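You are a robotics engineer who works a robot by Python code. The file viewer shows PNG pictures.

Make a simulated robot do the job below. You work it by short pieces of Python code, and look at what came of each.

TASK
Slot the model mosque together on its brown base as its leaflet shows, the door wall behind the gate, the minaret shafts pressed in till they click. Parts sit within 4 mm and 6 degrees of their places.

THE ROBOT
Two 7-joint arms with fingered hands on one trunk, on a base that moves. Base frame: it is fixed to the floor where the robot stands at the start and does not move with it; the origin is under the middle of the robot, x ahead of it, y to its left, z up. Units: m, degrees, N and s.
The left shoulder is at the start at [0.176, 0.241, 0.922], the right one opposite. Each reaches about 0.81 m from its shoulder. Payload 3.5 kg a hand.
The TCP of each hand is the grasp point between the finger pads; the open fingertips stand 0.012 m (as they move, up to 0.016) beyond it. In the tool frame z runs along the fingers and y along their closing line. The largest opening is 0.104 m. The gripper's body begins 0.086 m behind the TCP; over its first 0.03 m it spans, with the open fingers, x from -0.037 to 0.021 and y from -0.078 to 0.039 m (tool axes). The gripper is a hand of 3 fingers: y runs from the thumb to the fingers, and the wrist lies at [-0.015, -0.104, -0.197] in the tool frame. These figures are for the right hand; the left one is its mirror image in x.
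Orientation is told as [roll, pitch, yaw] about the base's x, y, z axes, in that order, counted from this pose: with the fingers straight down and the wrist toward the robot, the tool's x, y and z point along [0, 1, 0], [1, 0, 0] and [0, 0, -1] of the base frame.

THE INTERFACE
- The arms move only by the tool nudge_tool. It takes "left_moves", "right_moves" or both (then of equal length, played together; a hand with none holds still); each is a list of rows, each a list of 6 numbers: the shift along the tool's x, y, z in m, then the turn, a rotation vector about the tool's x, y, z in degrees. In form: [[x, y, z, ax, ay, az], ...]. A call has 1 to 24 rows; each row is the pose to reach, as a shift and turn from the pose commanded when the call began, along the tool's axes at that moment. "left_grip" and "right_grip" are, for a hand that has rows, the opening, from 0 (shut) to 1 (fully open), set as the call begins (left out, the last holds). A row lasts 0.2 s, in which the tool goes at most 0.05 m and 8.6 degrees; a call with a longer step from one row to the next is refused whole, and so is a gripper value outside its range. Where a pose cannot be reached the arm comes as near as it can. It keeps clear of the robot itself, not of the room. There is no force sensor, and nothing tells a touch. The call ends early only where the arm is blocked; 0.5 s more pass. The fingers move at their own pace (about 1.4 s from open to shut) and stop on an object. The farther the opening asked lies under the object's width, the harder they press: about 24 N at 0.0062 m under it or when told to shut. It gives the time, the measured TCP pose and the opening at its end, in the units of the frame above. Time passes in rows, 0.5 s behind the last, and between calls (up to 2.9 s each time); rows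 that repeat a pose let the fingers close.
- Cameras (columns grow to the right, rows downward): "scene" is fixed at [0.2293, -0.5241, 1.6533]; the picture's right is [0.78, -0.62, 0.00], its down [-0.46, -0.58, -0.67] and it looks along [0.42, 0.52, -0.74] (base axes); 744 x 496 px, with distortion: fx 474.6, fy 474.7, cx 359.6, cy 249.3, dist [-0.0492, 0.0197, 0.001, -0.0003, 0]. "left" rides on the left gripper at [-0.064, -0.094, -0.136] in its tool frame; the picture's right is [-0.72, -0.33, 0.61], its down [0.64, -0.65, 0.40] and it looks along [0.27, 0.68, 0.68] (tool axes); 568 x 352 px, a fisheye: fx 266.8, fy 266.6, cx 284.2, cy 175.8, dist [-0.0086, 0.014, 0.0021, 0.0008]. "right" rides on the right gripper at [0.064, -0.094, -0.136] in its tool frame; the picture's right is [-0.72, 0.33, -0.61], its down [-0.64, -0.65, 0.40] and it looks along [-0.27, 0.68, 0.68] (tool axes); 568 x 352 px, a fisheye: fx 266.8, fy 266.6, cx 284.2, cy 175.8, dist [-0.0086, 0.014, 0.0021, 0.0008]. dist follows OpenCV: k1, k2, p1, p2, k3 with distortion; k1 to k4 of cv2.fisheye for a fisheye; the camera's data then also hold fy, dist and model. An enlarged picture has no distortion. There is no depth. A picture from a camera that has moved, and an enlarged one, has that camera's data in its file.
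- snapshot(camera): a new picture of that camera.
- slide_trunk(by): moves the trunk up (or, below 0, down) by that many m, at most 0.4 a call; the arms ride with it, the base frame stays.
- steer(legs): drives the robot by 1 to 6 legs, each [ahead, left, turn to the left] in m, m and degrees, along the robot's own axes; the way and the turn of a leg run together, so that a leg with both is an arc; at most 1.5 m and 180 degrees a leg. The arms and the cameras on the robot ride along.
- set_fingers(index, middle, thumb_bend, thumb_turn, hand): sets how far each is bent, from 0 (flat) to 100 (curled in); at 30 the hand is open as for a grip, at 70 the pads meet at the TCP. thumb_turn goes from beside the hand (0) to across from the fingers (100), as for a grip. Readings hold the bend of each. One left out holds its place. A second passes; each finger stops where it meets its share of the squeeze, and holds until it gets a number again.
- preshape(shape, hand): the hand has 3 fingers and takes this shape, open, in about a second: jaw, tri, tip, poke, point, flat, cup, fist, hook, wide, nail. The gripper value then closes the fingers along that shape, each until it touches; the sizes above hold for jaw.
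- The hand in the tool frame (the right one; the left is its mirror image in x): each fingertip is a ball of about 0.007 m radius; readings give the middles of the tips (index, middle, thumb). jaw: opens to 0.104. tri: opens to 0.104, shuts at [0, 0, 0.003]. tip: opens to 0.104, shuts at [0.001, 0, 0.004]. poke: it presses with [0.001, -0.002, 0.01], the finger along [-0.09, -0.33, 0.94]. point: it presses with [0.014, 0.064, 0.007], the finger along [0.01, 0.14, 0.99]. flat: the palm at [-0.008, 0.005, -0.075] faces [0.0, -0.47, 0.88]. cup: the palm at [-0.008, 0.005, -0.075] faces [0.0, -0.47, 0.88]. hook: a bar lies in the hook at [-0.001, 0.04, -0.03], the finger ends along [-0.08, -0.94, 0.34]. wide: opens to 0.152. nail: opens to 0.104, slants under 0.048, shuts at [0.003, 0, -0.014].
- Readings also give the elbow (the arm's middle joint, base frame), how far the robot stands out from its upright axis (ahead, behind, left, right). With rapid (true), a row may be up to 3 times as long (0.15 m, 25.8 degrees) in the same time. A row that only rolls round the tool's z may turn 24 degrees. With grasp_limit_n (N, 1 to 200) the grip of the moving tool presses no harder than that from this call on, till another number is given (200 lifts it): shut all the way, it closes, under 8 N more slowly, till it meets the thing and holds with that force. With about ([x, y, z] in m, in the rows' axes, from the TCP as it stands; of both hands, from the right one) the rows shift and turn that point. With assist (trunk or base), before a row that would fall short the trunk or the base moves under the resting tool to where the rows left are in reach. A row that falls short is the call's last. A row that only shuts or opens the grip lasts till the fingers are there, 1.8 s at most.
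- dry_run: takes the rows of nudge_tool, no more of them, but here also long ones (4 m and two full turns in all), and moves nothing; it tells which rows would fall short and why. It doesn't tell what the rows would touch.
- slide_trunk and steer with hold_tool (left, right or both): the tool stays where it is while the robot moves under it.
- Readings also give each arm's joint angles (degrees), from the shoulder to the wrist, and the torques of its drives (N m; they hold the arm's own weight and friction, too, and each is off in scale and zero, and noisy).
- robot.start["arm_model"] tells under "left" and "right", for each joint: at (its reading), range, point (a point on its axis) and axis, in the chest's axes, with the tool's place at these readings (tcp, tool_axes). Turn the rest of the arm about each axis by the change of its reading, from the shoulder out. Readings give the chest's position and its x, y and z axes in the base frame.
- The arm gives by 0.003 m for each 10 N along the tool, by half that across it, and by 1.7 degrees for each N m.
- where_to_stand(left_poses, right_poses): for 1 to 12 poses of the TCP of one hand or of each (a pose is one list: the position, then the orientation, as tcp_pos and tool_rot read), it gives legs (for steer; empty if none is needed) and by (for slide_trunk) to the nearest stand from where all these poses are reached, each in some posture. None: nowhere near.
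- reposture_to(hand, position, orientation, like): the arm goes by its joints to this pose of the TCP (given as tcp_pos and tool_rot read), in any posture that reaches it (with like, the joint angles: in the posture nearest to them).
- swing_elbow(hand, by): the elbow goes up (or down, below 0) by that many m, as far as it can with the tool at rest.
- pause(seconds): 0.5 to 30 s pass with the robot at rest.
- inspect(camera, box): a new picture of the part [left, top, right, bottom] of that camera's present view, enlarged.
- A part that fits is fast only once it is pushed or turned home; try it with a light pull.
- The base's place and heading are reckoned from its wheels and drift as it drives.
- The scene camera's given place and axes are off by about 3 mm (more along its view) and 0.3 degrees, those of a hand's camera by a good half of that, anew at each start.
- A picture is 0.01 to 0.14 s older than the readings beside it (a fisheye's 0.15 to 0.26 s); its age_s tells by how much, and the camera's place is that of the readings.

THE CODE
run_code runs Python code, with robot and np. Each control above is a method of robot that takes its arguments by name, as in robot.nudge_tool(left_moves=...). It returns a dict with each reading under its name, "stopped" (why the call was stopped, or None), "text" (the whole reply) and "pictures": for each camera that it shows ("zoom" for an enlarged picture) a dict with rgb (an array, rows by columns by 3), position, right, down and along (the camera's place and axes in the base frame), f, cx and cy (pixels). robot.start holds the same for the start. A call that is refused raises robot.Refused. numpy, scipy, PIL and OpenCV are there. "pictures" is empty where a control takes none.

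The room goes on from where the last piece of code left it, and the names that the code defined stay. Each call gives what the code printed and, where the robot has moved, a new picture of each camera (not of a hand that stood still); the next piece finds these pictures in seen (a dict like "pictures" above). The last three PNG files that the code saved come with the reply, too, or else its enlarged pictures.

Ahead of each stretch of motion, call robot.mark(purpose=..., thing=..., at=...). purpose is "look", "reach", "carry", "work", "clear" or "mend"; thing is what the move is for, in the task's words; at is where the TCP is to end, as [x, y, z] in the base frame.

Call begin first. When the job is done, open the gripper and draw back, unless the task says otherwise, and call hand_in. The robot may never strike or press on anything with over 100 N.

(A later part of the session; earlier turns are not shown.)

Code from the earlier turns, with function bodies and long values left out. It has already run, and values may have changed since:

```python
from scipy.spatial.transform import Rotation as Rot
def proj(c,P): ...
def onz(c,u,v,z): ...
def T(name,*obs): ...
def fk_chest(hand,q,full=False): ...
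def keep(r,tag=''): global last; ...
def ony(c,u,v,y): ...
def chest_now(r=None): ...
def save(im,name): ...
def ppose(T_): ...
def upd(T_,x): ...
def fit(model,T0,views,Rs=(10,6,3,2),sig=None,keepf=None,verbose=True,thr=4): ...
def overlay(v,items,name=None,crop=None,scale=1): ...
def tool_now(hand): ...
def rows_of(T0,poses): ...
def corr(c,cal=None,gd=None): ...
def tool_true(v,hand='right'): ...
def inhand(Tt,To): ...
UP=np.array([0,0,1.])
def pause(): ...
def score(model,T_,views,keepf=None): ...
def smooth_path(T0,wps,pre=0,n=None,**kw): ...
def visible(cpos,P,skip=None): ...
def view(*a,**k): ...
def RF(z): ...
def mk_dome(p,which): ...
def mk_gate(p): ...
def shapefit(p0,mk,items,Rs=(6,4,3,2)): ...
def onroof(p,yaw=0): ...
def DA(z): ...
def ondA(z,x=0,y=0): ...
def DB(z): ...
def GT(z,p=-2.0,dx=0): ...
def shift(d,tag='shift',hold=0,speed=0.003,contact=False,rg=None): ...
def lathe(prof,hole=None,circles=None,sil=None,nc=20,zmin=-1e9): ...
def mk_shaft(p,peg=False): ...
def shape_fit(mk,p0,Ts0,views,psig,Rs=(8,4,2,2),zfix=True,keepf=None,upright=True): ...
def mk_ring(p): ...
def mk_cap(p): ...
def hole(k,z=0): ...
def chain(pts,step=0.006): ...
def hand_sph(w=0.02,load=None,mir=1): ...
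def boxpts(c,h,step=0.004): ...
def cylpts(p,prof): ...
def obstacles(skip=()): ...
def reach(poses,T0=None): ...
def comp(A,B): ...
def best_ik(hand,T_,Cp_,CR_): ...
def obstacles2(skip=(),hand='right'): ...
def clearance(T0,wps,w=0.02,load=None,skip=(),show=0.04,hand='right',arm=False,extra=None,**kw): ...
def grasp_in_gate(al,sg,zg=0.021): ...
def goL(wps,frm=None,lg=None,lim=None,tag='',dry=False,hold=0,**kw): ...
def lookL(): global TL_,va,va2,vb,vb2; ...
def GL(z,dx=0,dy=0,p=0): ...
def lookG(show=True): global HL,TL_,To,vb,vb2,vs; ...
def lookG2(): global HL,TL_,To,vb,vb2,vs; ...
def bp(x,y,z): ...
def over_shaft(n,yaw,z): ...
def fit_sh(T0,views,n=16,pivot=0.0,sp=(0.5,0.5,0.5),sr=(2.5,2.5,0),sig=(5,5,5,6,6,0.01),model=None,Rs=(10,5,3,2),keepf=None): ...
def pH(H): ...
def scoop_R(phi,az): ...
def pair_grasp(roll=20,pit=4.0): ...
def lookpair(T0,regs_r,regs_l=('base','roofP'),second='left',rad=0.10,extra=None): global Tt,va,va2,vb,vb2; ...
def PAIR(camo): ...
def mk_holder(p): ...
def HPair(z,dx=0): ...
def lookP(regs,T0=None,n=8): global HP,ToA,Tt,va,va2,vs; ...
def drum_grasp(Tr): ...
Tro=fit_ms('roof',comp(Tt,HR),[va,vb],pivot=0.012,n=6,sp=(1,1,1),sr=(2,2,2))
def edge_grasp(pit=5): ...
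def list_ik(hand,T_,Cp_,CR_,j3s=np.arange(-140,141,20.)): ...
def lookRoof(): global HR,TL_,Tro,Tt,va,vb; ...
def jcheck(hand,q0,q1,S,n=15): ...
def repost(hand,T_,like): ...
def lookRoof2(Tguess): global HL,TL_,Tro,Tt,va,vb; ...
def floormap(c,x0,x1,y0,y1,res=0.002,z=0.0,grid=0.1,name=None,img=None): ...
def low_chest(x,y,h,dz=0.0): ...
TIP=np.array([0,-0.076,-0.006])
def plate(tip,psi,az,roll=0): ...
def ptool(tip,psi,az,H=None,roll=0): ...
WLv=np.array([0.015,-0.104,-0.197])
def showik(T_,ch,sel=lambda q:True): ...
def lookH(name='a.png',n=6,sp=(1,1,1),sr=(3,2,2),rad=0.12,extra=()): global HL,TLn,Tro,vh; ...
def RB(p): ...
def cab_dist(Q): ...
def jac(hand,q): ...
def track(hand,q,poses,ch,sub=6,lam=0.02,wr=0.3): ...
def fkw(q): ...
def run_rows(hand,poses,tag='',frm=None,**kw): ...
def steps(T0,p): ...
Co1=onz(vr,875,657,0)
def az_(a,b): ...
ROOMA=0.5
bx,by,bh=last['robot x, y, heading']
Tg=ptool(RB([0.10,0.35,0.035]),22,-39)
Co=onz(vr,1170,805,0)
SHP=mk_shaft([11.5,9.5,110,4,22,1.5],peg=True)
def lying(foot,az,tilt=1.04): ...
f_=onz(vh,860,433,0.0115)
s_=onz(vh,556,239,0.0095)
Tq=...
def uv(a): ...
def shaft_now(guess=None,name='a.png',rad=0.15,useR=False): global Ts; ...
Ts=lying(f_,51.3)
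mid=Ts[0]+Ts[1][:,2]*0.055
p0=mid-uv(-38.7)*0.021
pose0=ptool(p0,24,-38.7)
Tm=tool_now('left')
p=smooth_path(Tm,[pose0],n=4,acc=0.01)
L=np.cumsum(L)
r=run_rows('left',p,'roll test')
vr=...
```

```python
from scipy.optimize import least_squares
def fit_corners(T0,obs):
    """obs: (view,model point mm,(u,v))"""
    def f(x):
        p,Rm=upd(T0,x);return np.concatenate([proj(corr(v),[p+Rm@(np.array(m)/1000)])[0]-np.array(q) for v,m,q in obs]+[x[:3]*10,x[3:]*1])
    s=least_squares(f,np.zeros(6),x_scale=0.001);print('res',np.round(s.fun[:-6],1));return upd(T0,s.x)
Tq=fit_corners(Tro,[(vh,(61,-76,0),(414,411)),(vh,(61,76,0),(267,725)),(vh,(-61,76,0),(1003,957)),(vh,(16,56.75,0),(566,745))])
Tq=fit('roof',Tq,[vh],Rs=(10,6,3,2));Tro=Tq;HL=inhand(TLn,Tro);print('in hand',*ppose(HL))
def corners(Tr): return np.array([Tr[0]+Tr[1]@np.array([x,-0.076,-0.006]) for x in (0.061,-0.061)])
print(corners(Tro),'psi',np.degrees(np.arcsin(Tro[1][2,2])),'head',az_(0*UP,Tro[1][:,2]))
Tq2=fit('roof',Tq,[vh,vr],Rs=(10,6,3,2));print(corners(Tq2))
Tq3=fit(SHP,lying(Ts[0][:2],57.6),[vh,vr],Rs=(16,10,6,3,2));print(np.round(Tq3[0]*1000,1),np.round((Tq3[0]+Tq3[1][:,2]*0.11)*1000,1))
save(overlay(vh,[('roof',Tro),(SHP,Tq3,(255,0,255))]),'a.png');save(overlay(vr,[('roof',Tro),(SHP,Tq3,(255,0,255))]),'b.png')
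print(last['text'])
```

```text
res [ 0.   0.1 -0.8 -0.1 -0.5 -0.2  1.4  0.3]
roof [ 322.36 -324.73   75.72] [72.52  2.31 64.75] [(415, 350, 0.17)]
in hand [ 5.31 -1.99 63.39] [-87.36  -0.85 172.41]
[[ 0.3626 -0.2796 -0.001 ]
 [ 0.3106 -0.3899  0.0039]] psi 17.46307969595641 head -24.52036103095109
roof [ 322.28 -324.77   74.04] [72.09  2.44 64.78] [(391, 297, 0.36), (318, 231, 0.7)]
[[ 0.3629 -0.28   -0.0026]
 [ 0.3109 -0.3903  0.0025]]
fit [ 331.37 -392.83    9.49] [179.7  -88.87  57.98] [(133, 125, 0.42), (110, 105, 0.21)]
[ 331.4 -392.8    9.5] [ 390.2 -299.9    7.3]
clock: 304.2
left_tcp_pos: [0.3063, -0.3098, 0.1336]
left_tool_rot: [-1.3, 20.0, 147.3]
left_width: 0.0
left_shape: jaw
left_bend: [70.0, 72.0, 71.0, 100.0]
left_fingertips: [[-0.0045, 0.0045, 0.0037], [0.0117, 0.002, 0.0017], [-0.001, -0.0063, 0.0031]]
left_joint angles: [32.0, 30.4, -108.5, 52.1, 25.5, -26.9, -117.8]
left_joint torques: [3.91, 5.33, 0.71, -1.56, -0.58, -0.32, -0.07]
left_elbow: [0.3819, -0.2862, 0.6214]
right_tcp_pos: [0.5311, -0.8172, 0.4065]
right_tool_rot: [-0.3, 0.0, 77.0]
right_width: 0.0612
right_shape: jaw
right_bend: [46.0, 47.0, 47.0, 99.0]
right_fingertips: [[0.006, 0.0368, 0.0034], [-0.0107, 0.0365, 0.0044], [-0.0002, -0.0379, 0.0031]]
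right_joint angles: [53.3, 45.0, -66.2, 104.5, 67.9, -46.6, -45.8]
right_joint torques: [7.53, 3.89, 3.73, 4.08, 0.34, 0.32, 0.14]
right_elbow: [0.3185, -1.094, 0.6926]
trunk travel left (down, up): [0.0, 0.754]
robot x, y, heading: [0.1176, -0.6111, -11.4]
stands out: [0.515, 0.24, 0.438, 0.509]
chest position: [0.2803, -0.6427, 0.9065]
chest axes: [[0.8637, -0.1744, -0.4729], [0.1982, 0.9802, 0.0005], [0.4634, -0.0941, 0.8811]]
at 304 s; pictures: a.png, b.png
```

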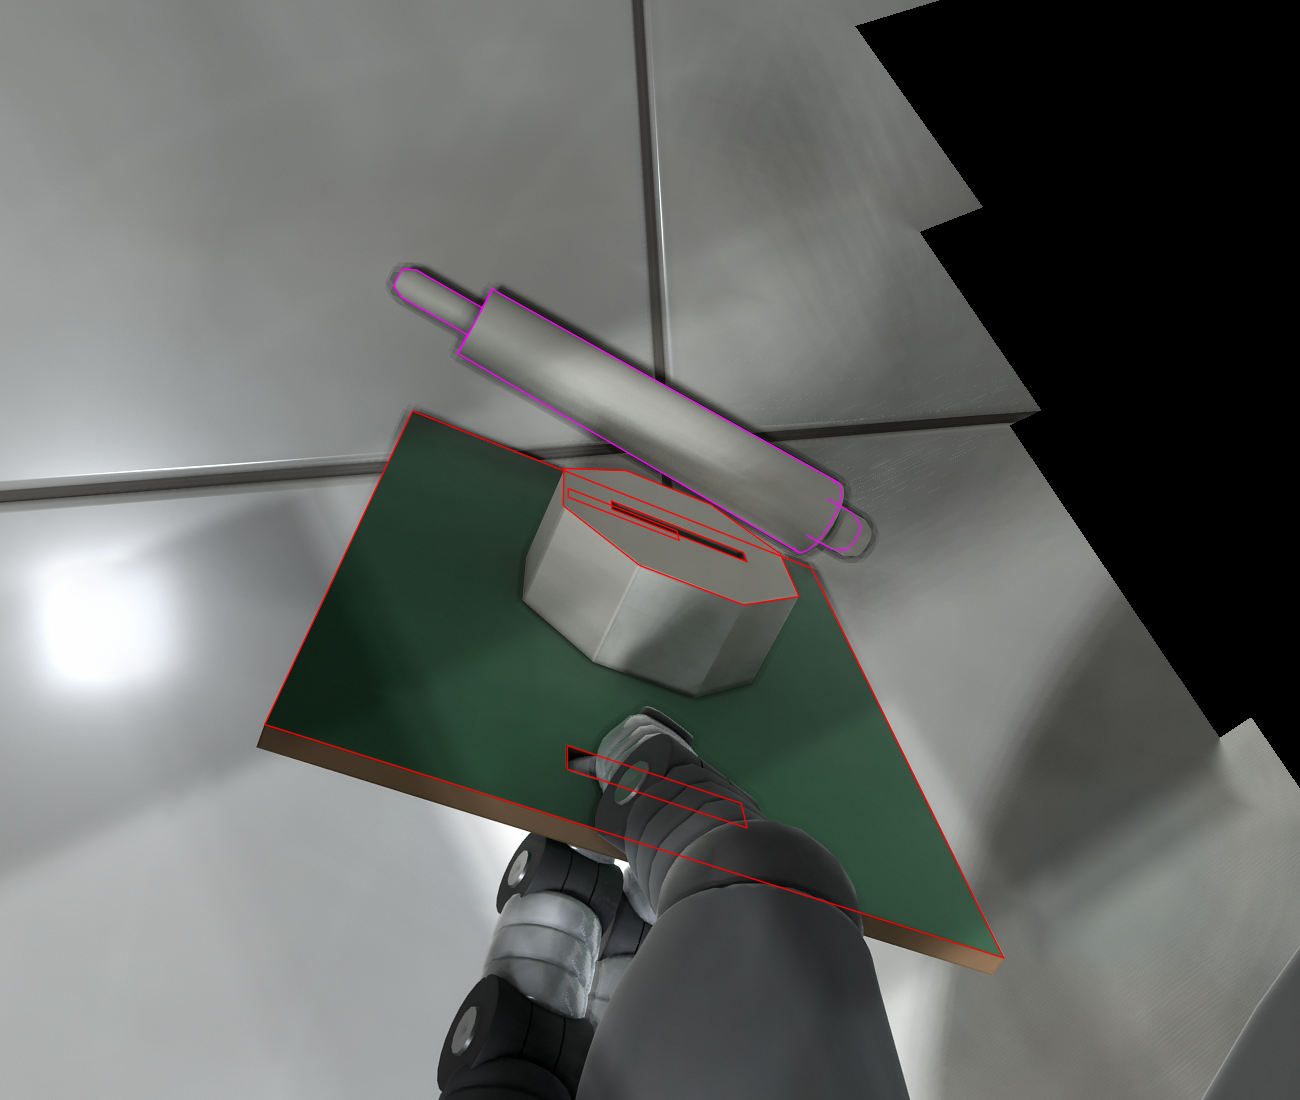

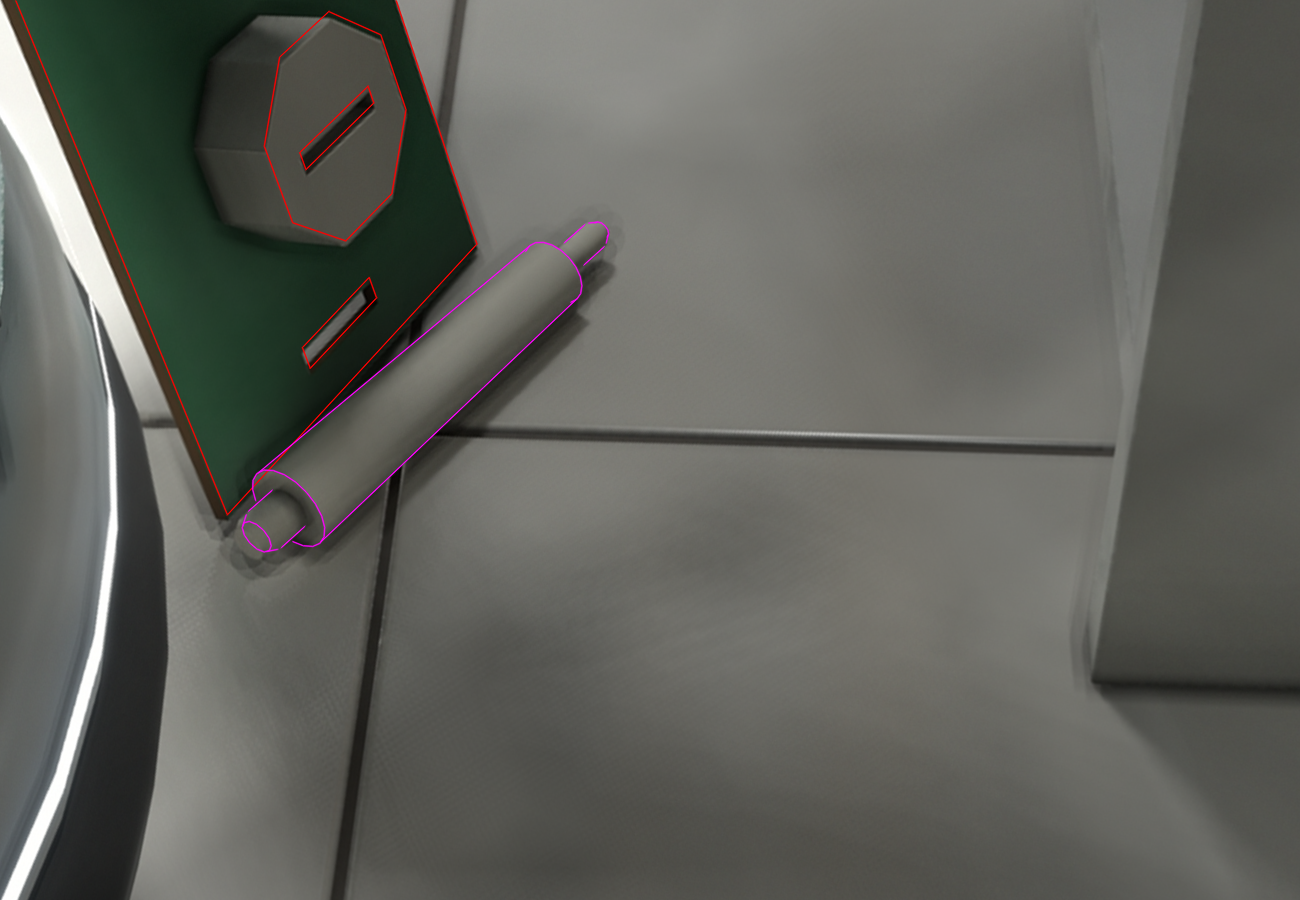

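```python
Tm=tool_now('left')
robot.mark(purpose='mend',thing='fallen minaret shaft',at=[float(x) for x in Tm[0]-uv(-32)*0.008+UP*0.011])
goL([(Tm[0]-uv(-32)*0.008+UP*0.011,Tm[1])],vmax=0.003,acc=0.002,tag='ease back')
pause()
def lookH(name='a.png',rad=0.15,extra=(),**kw):
    """roof pose in the left hand, from the left camera; starts over the pinch's play"""
    global HL,TLn,vh,Tro
    TLn=tool_now('left');Tg=comp(TLn,HL)
    vh=view('left',Tg[0]-Tg[1][:,1]*0.03,rad,W=1300,H=1100,up=-Tg[1][:,1]);vh['occ']=False;TLn=tool_true(vh,'left')
    Tg=comp(TLn,HL);pv=np.array([0,0.06,-0.003]);out=[]
    for a,b in [(0,0),(-3,0),(3,0),(0,4),(0,-4),(-3,4),(-3,-4),(3,4),(3,-4),(-6,8),(-6,-8),(6,8),(6,-8),(-6,0),(6,0)]:
        dR=Rot.from_rotvec(np.radians([a,b,0])).as_matrix();Ti=(Tg[0]+Tg[1]@(pv-dR@pv),Tg[1]@dR)
        Ti=fit('roof',Ti,[vh],Rs=(20,12,6,3,2),verbose=False);out.append((score('roof',Ti,[vh]),Ti))
        if out[-1][0]>340: break
    sc,Tro=max(out,key=lambda t:t[0]);HL=inhand(TLn,Tro);print('roof score',round(sc),'in hand',*ppose(HL),'tips',last['left_fingertips'],'corners',np.round(corners(Tro)*1000,1).tolist())
    if name: save(overlay(vh,[('roof',Tro)]+list(extra)),name)
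SHP=lathe([(4.5,-15),(6,-11),(6,0),(11.5,0),(9.5,110),(4,110),(4,129),(2.5,132)],circles=[0,3,4,7])
shaft_now(lying([0.331,-0.393],58))
```

```text
left t 305.5 rows 5 stopped None at [ 302.3 -303.9  140.8] [ -1.3   20.5  147.27] err [ 4.6  0.5 -4.8] [-0.1  -0.38 -0.21] w 0.0 q [31.5, 32.7, -107.5, 55.7, 21.8, -28.3, -115.5] tq [-1.0, 4.98, -1.19, 1.29, 0.11, -0.33, -0.01] elbow [0.3804, -0.2747, 0.6298]
roof score 417 in hand [ 7.26 -8.18 62.86] [-93.24  -3.31 174.15] tips [[-0.0045, 0.0045, 0.0037], [0.0121, 0.0029, 0.0018], [0.0001, -0.007, 0.0032]] corners [[372.5, -287.5, 8.7], [315.4, -395.0, 17.1]]
shaft score 34 foot [ 336.  -394.3   10.5] shoulder [ 385.2 -296.     7.7] az 63.4 | tip [ 344.  -341.3   12.9] plate head -26.2 psi 23.8 edge dz -8.4
at 307 s; pictures: scene, left, a.png
```

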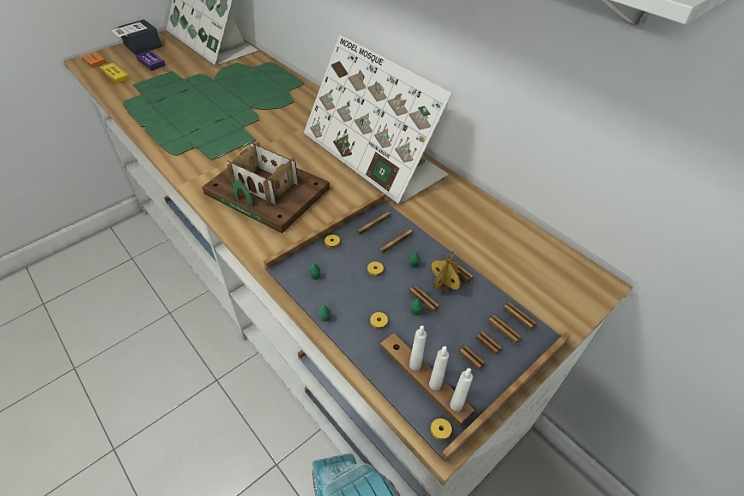

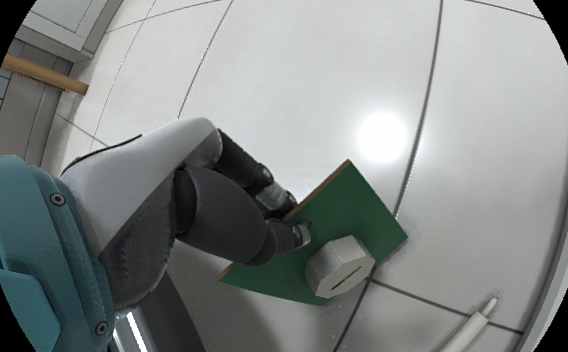

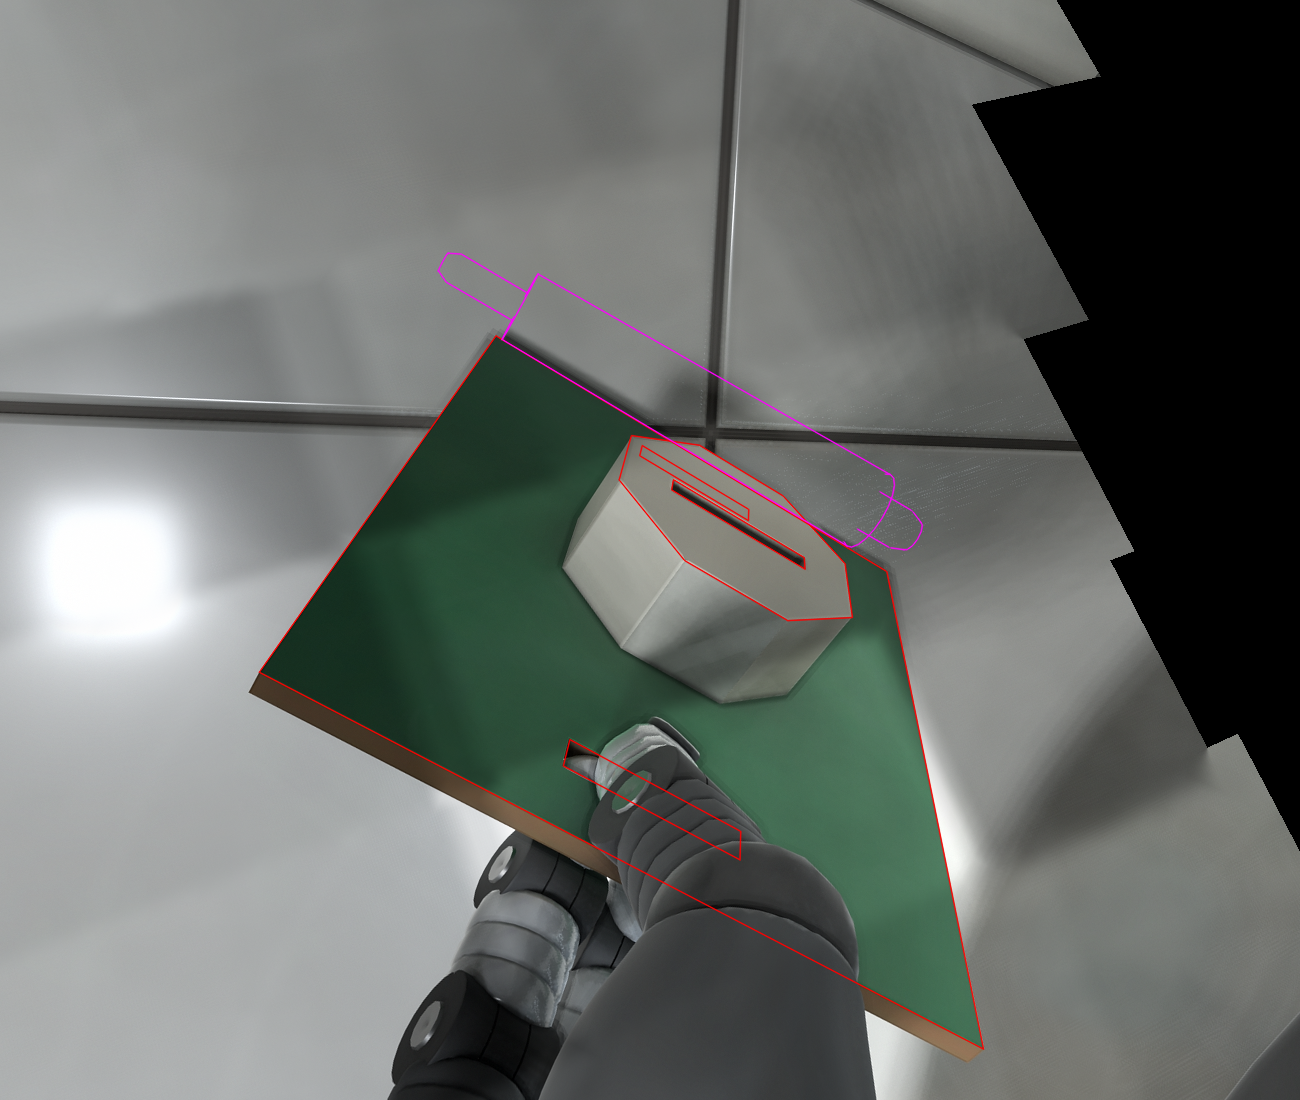

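```python
vr=view('right',[0.47,-0.40,0.02],0.16,W=1300,H=900,up=UP,name='b.png')
vl=view('left',[0.46,-0.38,0.01],0.14,W=1300,H=1000,up=(1,0,0),name='a.png')
```

```text
at 307 s; pictures: b.png, a.png
```

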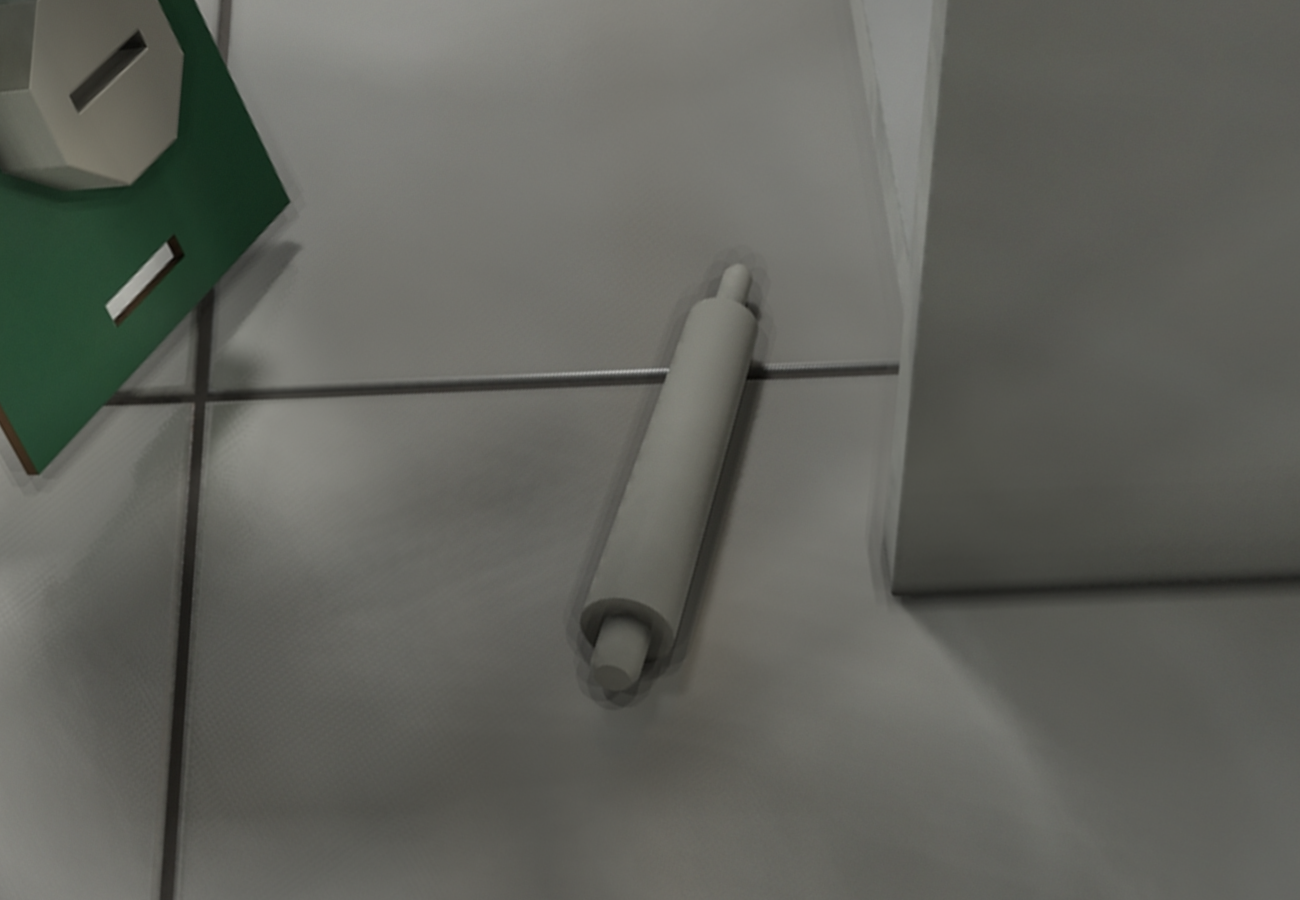

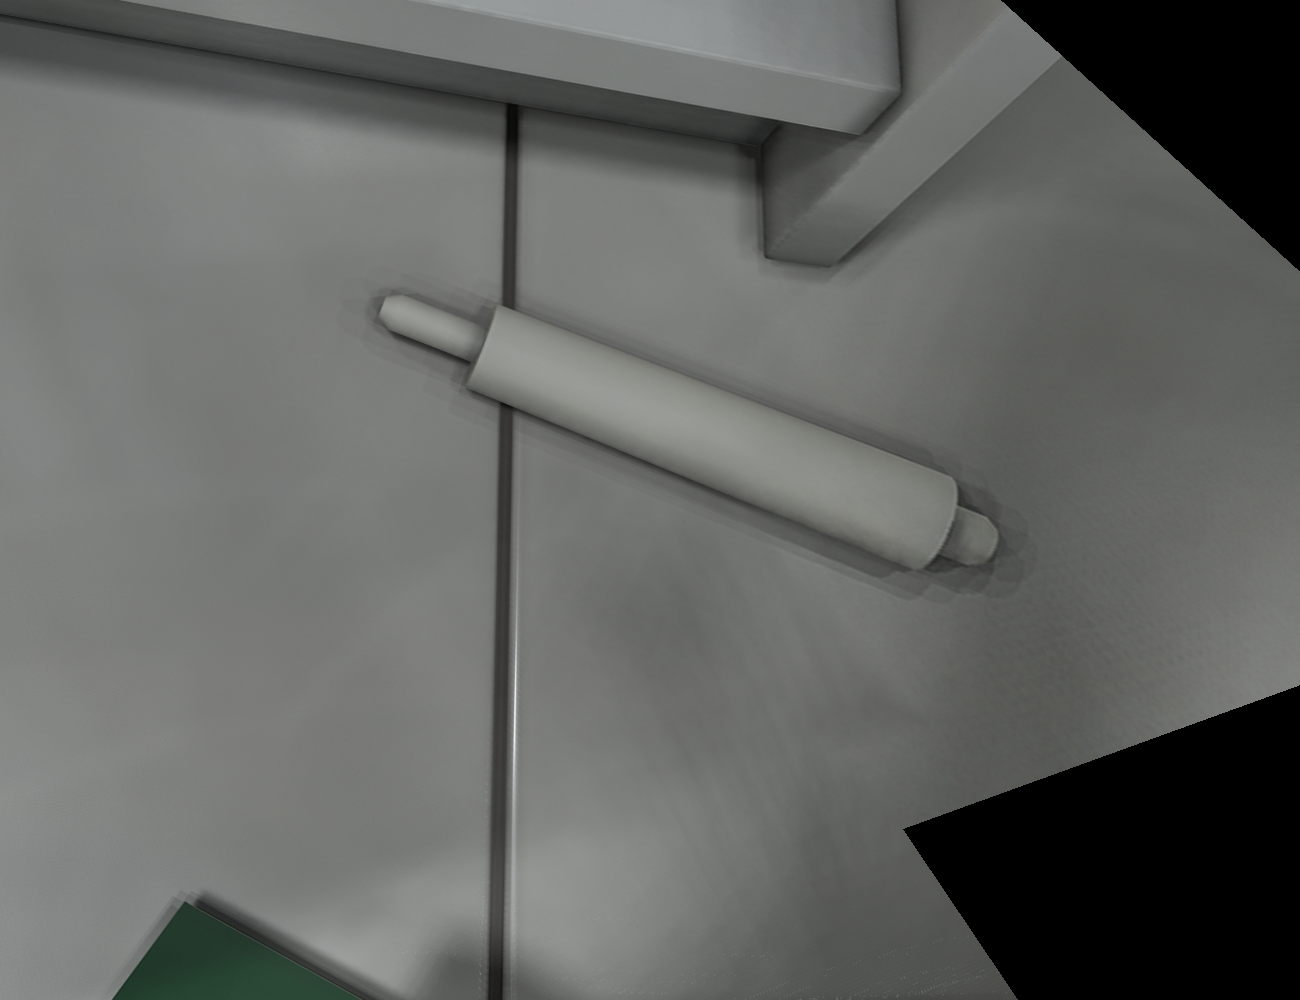

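```python
f_=onz(vl,937,523,0.0115);s_=onz(vl,484,346,0.0095);print(f_,s_,np.linalg.norm(s_-f_),az_(f_,s_))
Ts=fit(SHP,lying(f_,az_(f_,s_)),[vl,vr],Rs=(16,10,6,3,2));print(np.round(Ts[0]*1000,1),np.round((Ts[0]+Ts[1][:,2]*0.11)*1000,1))
Ci=onz(vl,765,258,0);CoL=onz(vl,831,267,0);print('Ci',Ci,'Co',CoL,'Co from right',onz(vr,895,594,0));T('Co',(vl,831,267),(vr,895,594))
print('plinth',onz(vl,762,146,0),onz(vl,512,104,0),onz(vl,0,17,0))
for px in [(860,134),(899,90)]: print('shelf',ony(vl,*px,Ci[1]))
print(last['clock'],robot.snapshot(camera='left')['clock'])
```

```text
[ 0.4608 -0.4495  0.0115] [ 0.4906 -0.3427  0.0095] 0.11087565369120261 74.38645081526231
fit [ 462.75 -446.8    10.69] [-103.72  -84.23   -2.18] [(189, 182, 0.19), (93, 86, 0.18)]
[ 462.7 -446.8   10.7] [ 492.7 -341.     8.1]
Ci [ 0.5266 -0.4131  0.    ] Co [ 0.527  -0.4307  0.    ] Co from right [ 0.5284 -0.4326  0.    ]
Co [ 0.5283 -0.4315 -0.0016] [0.37, 0.37]
plinth [ 0.5568 -0.413   0.    ] [ 0.5557 -0.3496  0.    ] [ 0.5541 -0.2395  0.    ]
shelf [ 0.5329 -0.4131  0.0502]
shelf [ 0.5335 -0.4131  0.0673]
Traceback (most recent call last):
  File "code189", line 7, in <module>
    print(last['clock'],robot.snapshot(camera='left')['clock'])
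                        ~~~~~~~~~~~~~~~~~~~~~~~~~~~~~^^^^^^^^^
KeyError: 'clock'
at 307 s; pictures: none, as the robot has not moved
```

```python
Co=np.array([0.5275,-0.4312,0.0])
def roof_sph(H):
    g=np.array([[x,y,-0.003] for x in np.linspace(-0.058,0.058,7) for y in np.linspace(-0.073,0.073,7)]);return np.c_[g@H[1].T+H[0],np.full(len(g),0.003)]
def cab_dist(Q):
    Rr=Rot.from_euler('z',ROOMA,degrees=True).as_matrix();q=(Q-Co)@Rr
    def box(lo,hi): return np.linalg.norm(np.maximum(np.maximum(np.array(lo)-q,q-np.array(hi)),0),axis=-1)
    return np.minimum.reduce([box([0,0,0],[0.7,0.018,0.8]),box([0.005,0,0.05],[0.7,2,0.8]),box([0.028,0,0],[0.7,2,0.8]),box([-0.041,-0.008,0.78],[0.7,2,0.85])])
def lowcheck(poses,ch=None,q=None,base=None):
    ch=ch or chest_now();q=np.array(last['left_joint angles']) if q is None else q;b=np.array(last['robot x, y, heading'][:2]) if base is None else np.array(base)
    tr=track('left',q,poses,ch);Sh=hand_sph(0.005,None,-1);Sr=roof_sph(HL);o=dict(hand=9,roof=9,fore=9,upper=9,base=9,stretch=0,floor=9)
    S=ch[0]+ch[1]@np.array([0.02,0.2405,0])
    for (P,R),(qq,e) in zip(poses,tr):
        Q=P+Sh[:,:3]@R.T;o['hand']=min(o['hand'],(cab_dist(Q)-Sh[:,3]).min())
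        Q=P+Sr[:,:3]@R.T;o['roof']=min(o['roof'],(cab_dist(Q)-Sr[:,3]).min());o['base']=min(o['base'],np.hypot(*(Q[:,:2]-b).T).min()-0.24);o['floor']=min(o['floor'],corners(comp((P,R),HL))[:,2].min())
        pts=fk_chest('left',qq,full=True)[2];E=ch[0]+ch[1]@pts[3];W=P+R@WLv;t=np.linspace(0,1,12)[:,None]
        o['fore']=min(o['fore'],cab_dist(W+(E-W)*t).min()-0.055);o['upper']=min(o['upper'],cab_dist(E+(S-E)*t).min()-0.06);o['stretch']=max(o['stretch'],np.linalg.norm(W-S))
    print({k:round(v*1000) for k,v in o.items()},'q end',np.round(tr[-1][0]).astype(int),'min|j6|',round(min(abs(t[0][5]) for t in tr)),'err',round(max(t[1] for t in tr),4));return tr[-1][0]
ax=uv(74.2);pin=Ts[0]+Ts[1][:,2]*0.132;pin[2]=0
c0=pin+ax*0.013-uv(74.2-90)*0.040
tip=Tro[0]+Tro[1]@TIP;Tm=tool_now('left')
wps=[ptool(tip+np.array([0.01,0.005,0.022]),25,-20),ptool((tip+c0)/2*np.array([1,1,0])+UP*0.04,27,25),ptool(c0+UP*0.036,28,72),ptool(c0+UP*0.009,28,74)]
p=smooth_path(Tm,wps,vmax=0.03,wmax=7,blend=0.02,acc=0.006);print(len(p));lowcheck(p)
pull=[ptool(c0+UP*0.007-uv(72)*l,28,74) for l in np.linspace(0,0.08,9)];lowcheck(p+pull)
print(robot.dry_run(left_moves=rows_of(Tm,p[::2]+pull))['text'])
```

```text
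20
{'hand': 1, 'roof': 12, 'fore': -4, 'upper': 49, 'base': 50, 'stretch': 563, 'floor': 9} q end [ 35  27 -72  42  74 -25 -94] min|j6| 25 err 0.0003
{'hand': 1, 'roof': 12, 'fore': -4, 'upper': 49, 'base': 50, 'stretch': 565, 'floor': 7} q end [ 35  21 -75  46  54 -26 -70] min|j6| 25 err 0.0003
every row is in reach
left fingertips at the last pose, as now bent (base frame): [[0.412, -0.433, 0.128], [0.428, -0.439, 0.129], [0.42, -0.426, 0.133]]
at 307 s; pictures: scene
```

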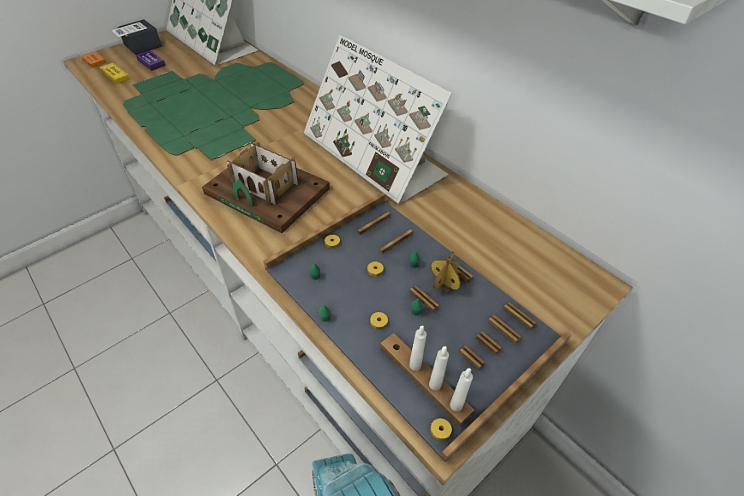

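```python
for psi,hd,off in [(33,60,0.036),(35,58,0.036),(37,58,0.036)]:
    c0=pin+uv(hd)*0.013-uv(hd-90)*off
    wps=[ptool(tip+np.array([0.01,0.005,0.022]),26,-20),ptool((tip+c0)/2*np.array([1,1,0])+UP*0.04,(psi+26)/2,(hd-20)/2),ptool(c0+UP*0.036,psi,hd),ptool(c0+UP*0.009,psi,hd)]
    p=smooth_path(Tm,wps,vmax=0.03,wmax=7,blend=0.02,acc=0.006);print(psi,hd,len(p))
    pull=[ptool(c0+UP*0.007-uv(72)*l,psi,hd) for l in np.linspace(0,0.08,9)];lowcheck(p+pull)
    print(robot.dry_run(left_moves=rows_of(Tm,p[::2]+pull))['text'][:100])
```

```text
33 60 18
{'hand': 21, 'roof': 11, 'fore': 16, 'upper': 54, 'base': 50, 'stretch': 565, 'floor': 7} q end [ 33  18 -76  43  39 -30 -69] min|j6| 26 err 0.0003
every row is in reach
left fingertips at the last pose, as now bent (base frame): [[0.403, -0.428, 0
35 58 18
{'hand': 29, 'roof': 11, 'fore': 24, 'upper': 57, 'base': 50, 'stretch': 566, 'floor': 7} q end [ 33  16 -75  41  33 -31 -67] min|j6| 26 err 0.0002
every row is in reach
left fingertips at the last pose, as now bent (base frame): [[0.4, -0.429, 0.1
37 58 18
{'hand': 33, 'roof': 12, 'fore': 28, 'upper': 60, 'base': 50, 'stretch': 568, 'floor': 7} q end [ 32  13 -74  39  28 -31 -64] min|j6| 26 err 0.0002
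every row is in reach
left fingertips at the last pose, as now bent (base frame): [[0.398, -0.432, 0
at 307 s; pictures: scene
```

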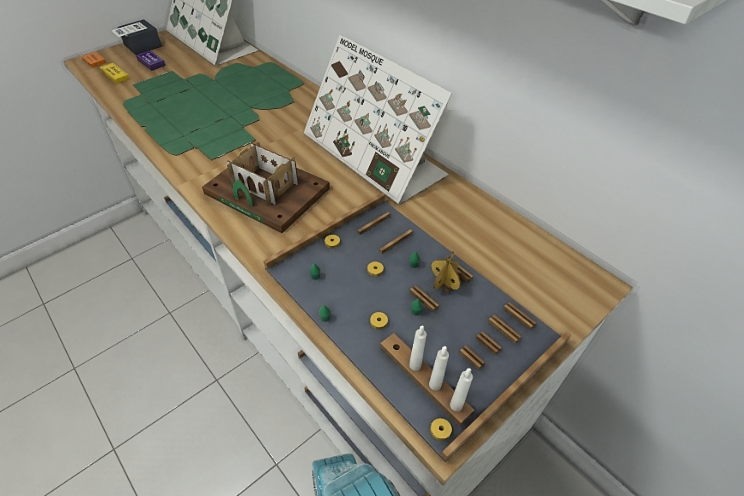

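```python
psi,hd,off=34,59,0.036
c0=pin+uv(hd)*0.015-uv(hd-90)*off
wps=[ptool(tip+np.array([0.01,0.005,0.022]),26,-20),ptool((tip+c0)/2*np.array([1,1,0])+UP*0.042,(psi+26)/2,(hd-20)/2),ptool(c0+UP*0.038,psi,hd),ptool(c0+UP*0.013,psi,hd)]
Tm=tool_now('left');p=smooth_path(Tm,wps,vmax=0.025,wmax=6,blend=0.02,acc=0.004);print(len(p));lowcheck(p)
robot.mark(purpose='mend',thing='fallen minaret shaft',at=[float(x) for x in p[-1][0]])
r=run_rows('left',p,'to the pin end')
if r is not None:
    pause();lookH(extra=[(SHP,Ts,(255,0,255))])
    vr=view('right',[0.47,-0.38,0.05],0.16,W=1300,H=1000,up=UP);save(overlay(vr,[('roof',Tro),(SHP,Ts,(255,0,255))]),'b.png')
```

```text
21
{'hand': 24, 'roof': 10, 'fore': 19, 'upper': 55, 'base': 50, 'stretch': 559, 'floor': 13} q end [ 34  26 -75  44  50 -27 -82] min|j6| 27 err 0.0002
left t 312.1 stopped None at [ 431.1 -352.1  131.3] [  -6.61   30.09 -128.13] err [-1.4 -0.6  1.4] q [33.6, 26.5, -75.3, 45.5, 48.9, -27.6, -81.3] elbow [0.4018, -0.3081, 0.6178]
roof score 414 in hand [ 7.31 -8.78 62.75] [ -94.64   -2.49 -178.92] tips [[-0.0059, 0.0027, 0.0039], [0.0103, 0.0042, 0.0023], [0.0001, -0.007, 0.0032]] corners [[426.0, -251.0, 19.7], [523.2, -324.2, 10.9]]
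at 313 s; pictures: scene, left, a.png, b.png
```

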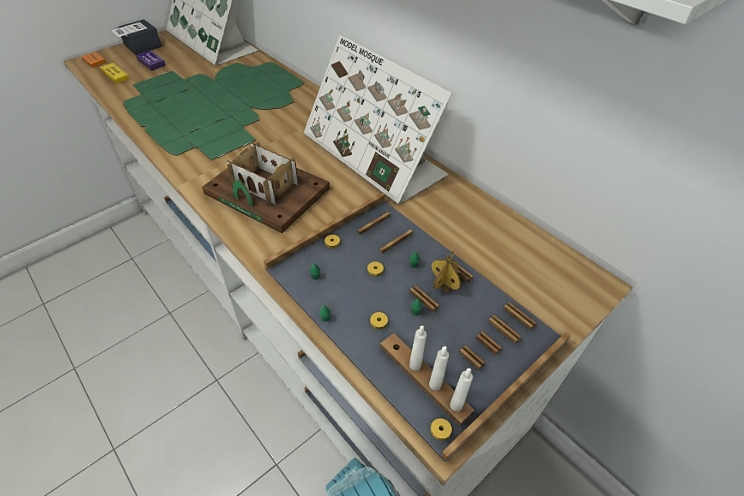

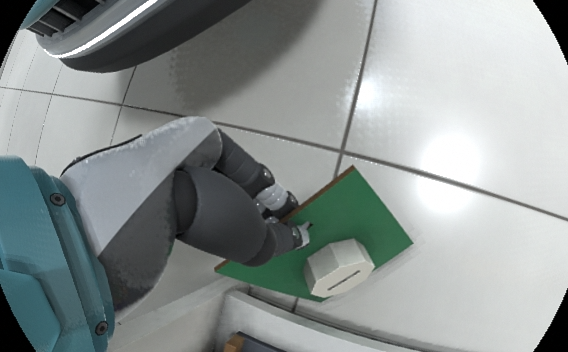

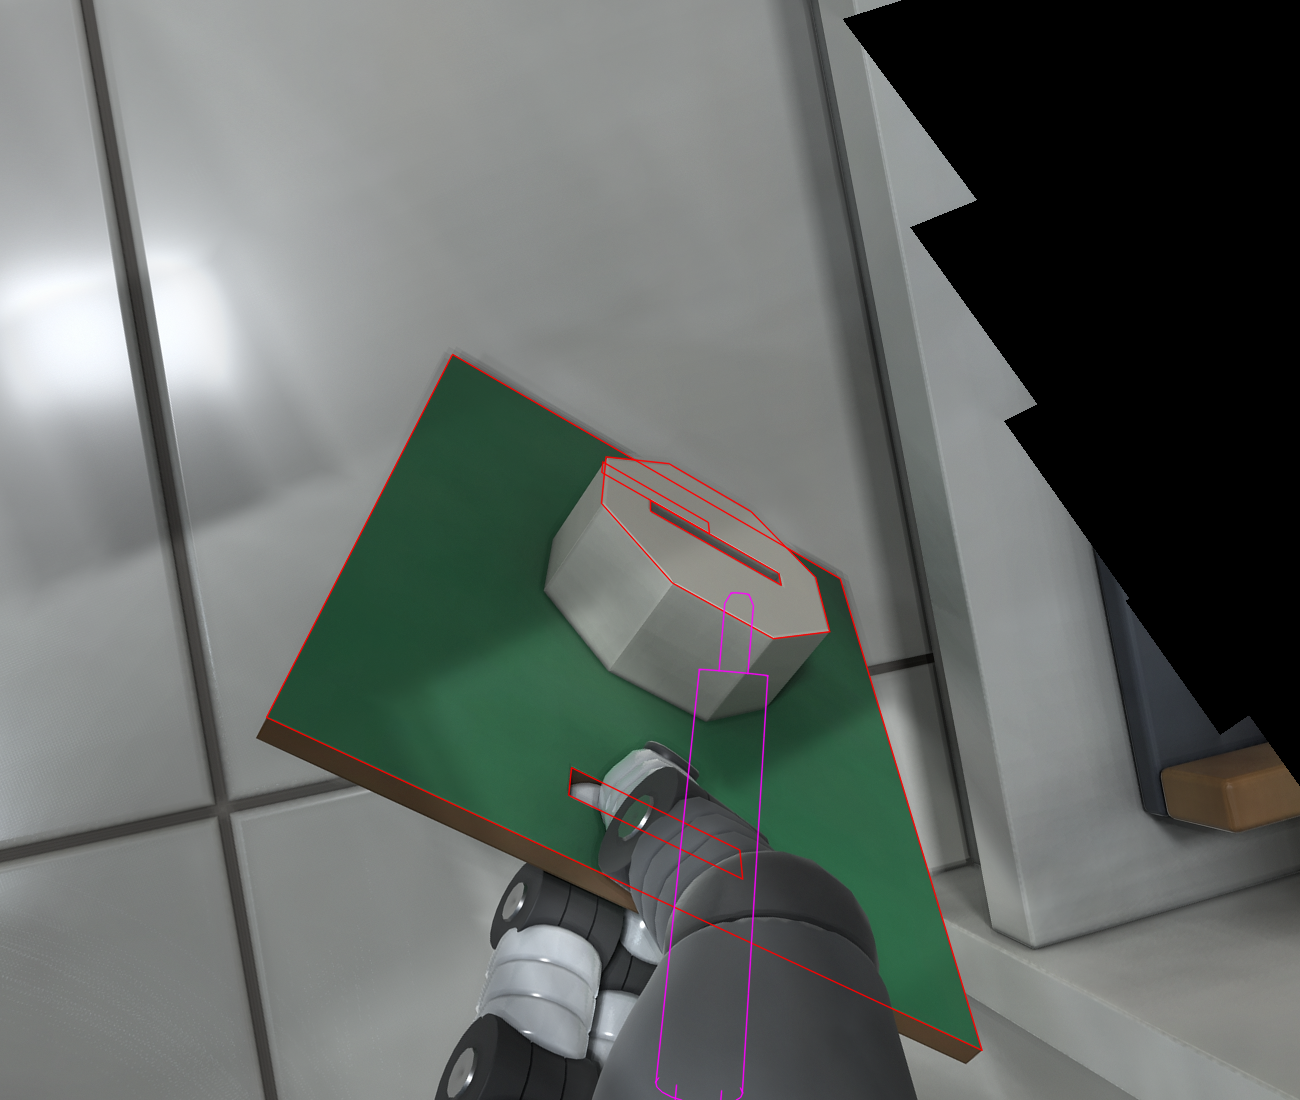

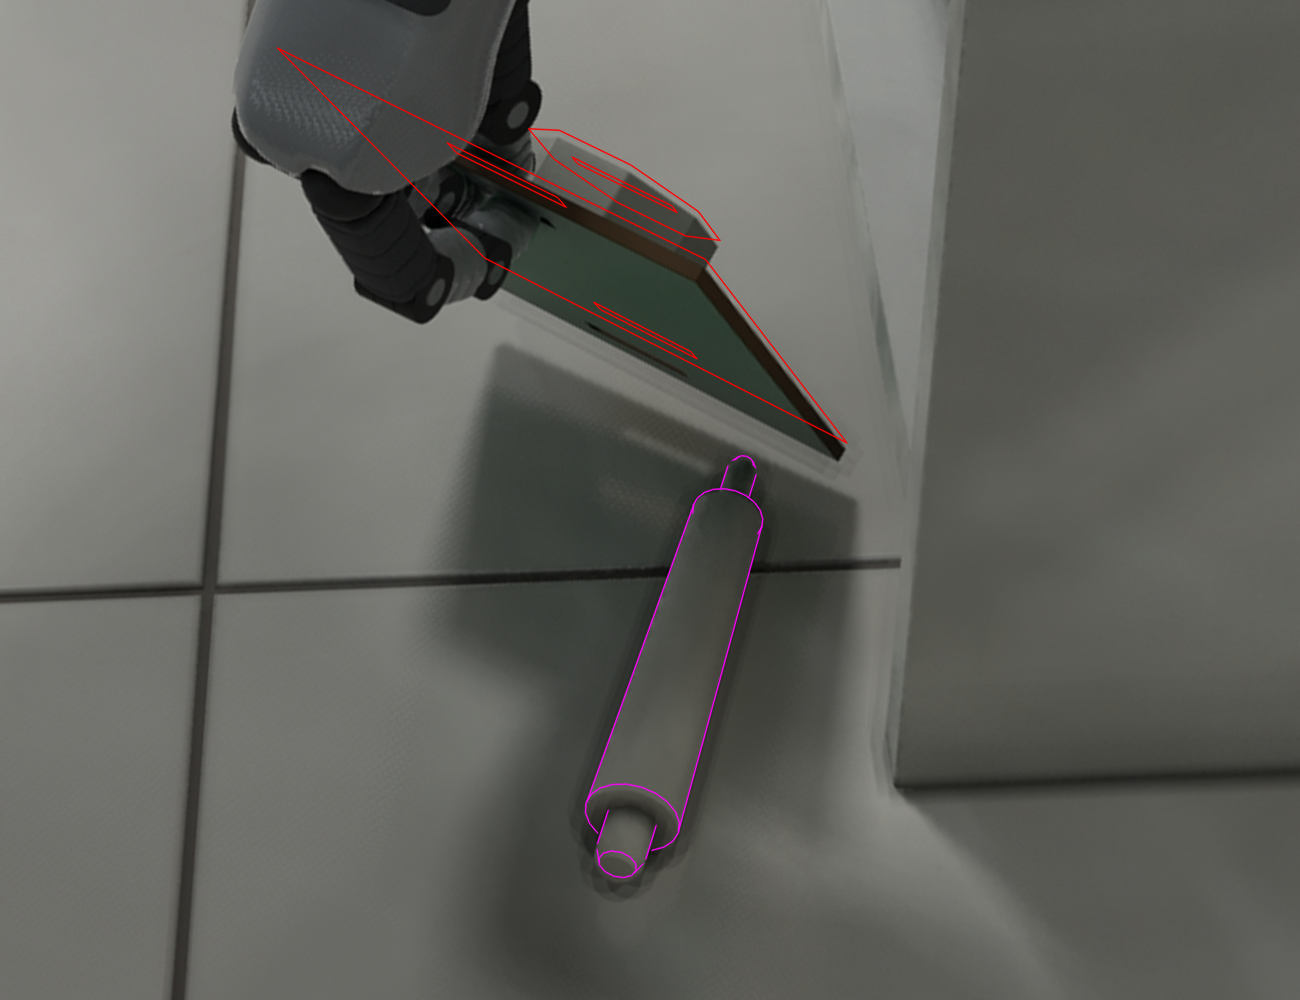

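```python
psi,hd=34,57
c0=pin+uv(hd)*0.012-uv(hd-90)*0.033
Tm=tool_now('left')
p=smooth_path(Tm,[ptool(c0+UP*0.007,psi,hd)],n=3,acc=0.01)
L=np.minimum(np.arange(1,22)*0.002,0.004);L[-3:]=[0.003,0.002,0.001];L=np.cumsum(L);L*=0.075/L[-1]
p+=[ptool(c0+UP*0.007-uv(73)*l,psi,hd) for l in L];lowcheck(p)
robot.mark(purpose='mend',thing='fallen minaret shaft',at=[float(x) for x in p[-1][0]])
r=run_rows('left',p,'axial push')
def shaft_R(guess,target=None,name='b.png',views=()):
    global vr,Ts
    vr=view('right',guess[0]+guess[1][:,2]*0.055+UP*0.03 if target is None else target,0.15,W=1300,H=1000,up=UP);vr['occ']=False
    best=None;a0=az_(0*UP,guess[1][:,2])
    for da in (-6,0,6):
      for dl in (-0.02,-0.01,0,0.01,0.02):
       for ds in (-0.012,0,0.012):
        mid=guess[0]+guess[1][:,2]*(0.055+ds)+uv(a0-90)*dl;Ti=lying((mid-uv(a0+da)*0.055)[:2],a0+da)
        Ti=fit(SHP,Ti,[vr]+list(views),Rs=(24,12,6,3,2),verbose=False,sig=(20,20,0.3,10,10,10));sc=score(SHP,Ti,[vr]+list(views))
        if best is None or sc>best[0]: best=(sc,Ti)
    Ts=best[1];print('shaft score',round(best[0]),'foot',np.round(Ts[0]*1000,1),'shoulder',np.round((Ts[0]+Ts[1][:,2]*0.11)*1000,1),'az',round(az_(0*UP,Ts[1][:,2]),1))
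    if name: save(overlay(vr,[('roof',Tro),(SHP,Ts,(255,0,255))]),name)
if r is not None:
    pause();lookH()
    shaft_R(lying((Ts[0]-ax*0.06)[:2],74))
```

```text
{'hand': 28, 'roof': 17, 'fore': 23, 'upper': 57, 'base': 84, 'stretch': 562, 'floor': 7} q end [ 30  19 -70  46  32 -26 -67] min|j6| 21 err 0.0001
left t 317.9 stopped None at [ 410.9 -423.7  122.5] [  -1.68   29.33 -121.38] err [ 0.4  1.3 -1.4] q [29.9, 19.1, -70.1, 45.4, 32.3, -26.6, -66.6] elbow [0.3779, -0.3433, 0.6011]
roof score 439 in hand [  7.68 -11.39  62.39] [-96.55  -3.63 175.63] tips [[-0.0063, 0.0033, 0.0046], [0.0125, 0.0032, 0.0026], [-0.0001, -0.0063, 0.0032]] corners [[406.5, -330.0, 4.6], [513.4, -388.2, 12.8]]
shaft score 97 foot [ 450.8 -488.    11.5] shoulder [ 482.3 -382.7   14.6] az 73.3
at 318 s; pictures: scene, left, a.png, b.png
```

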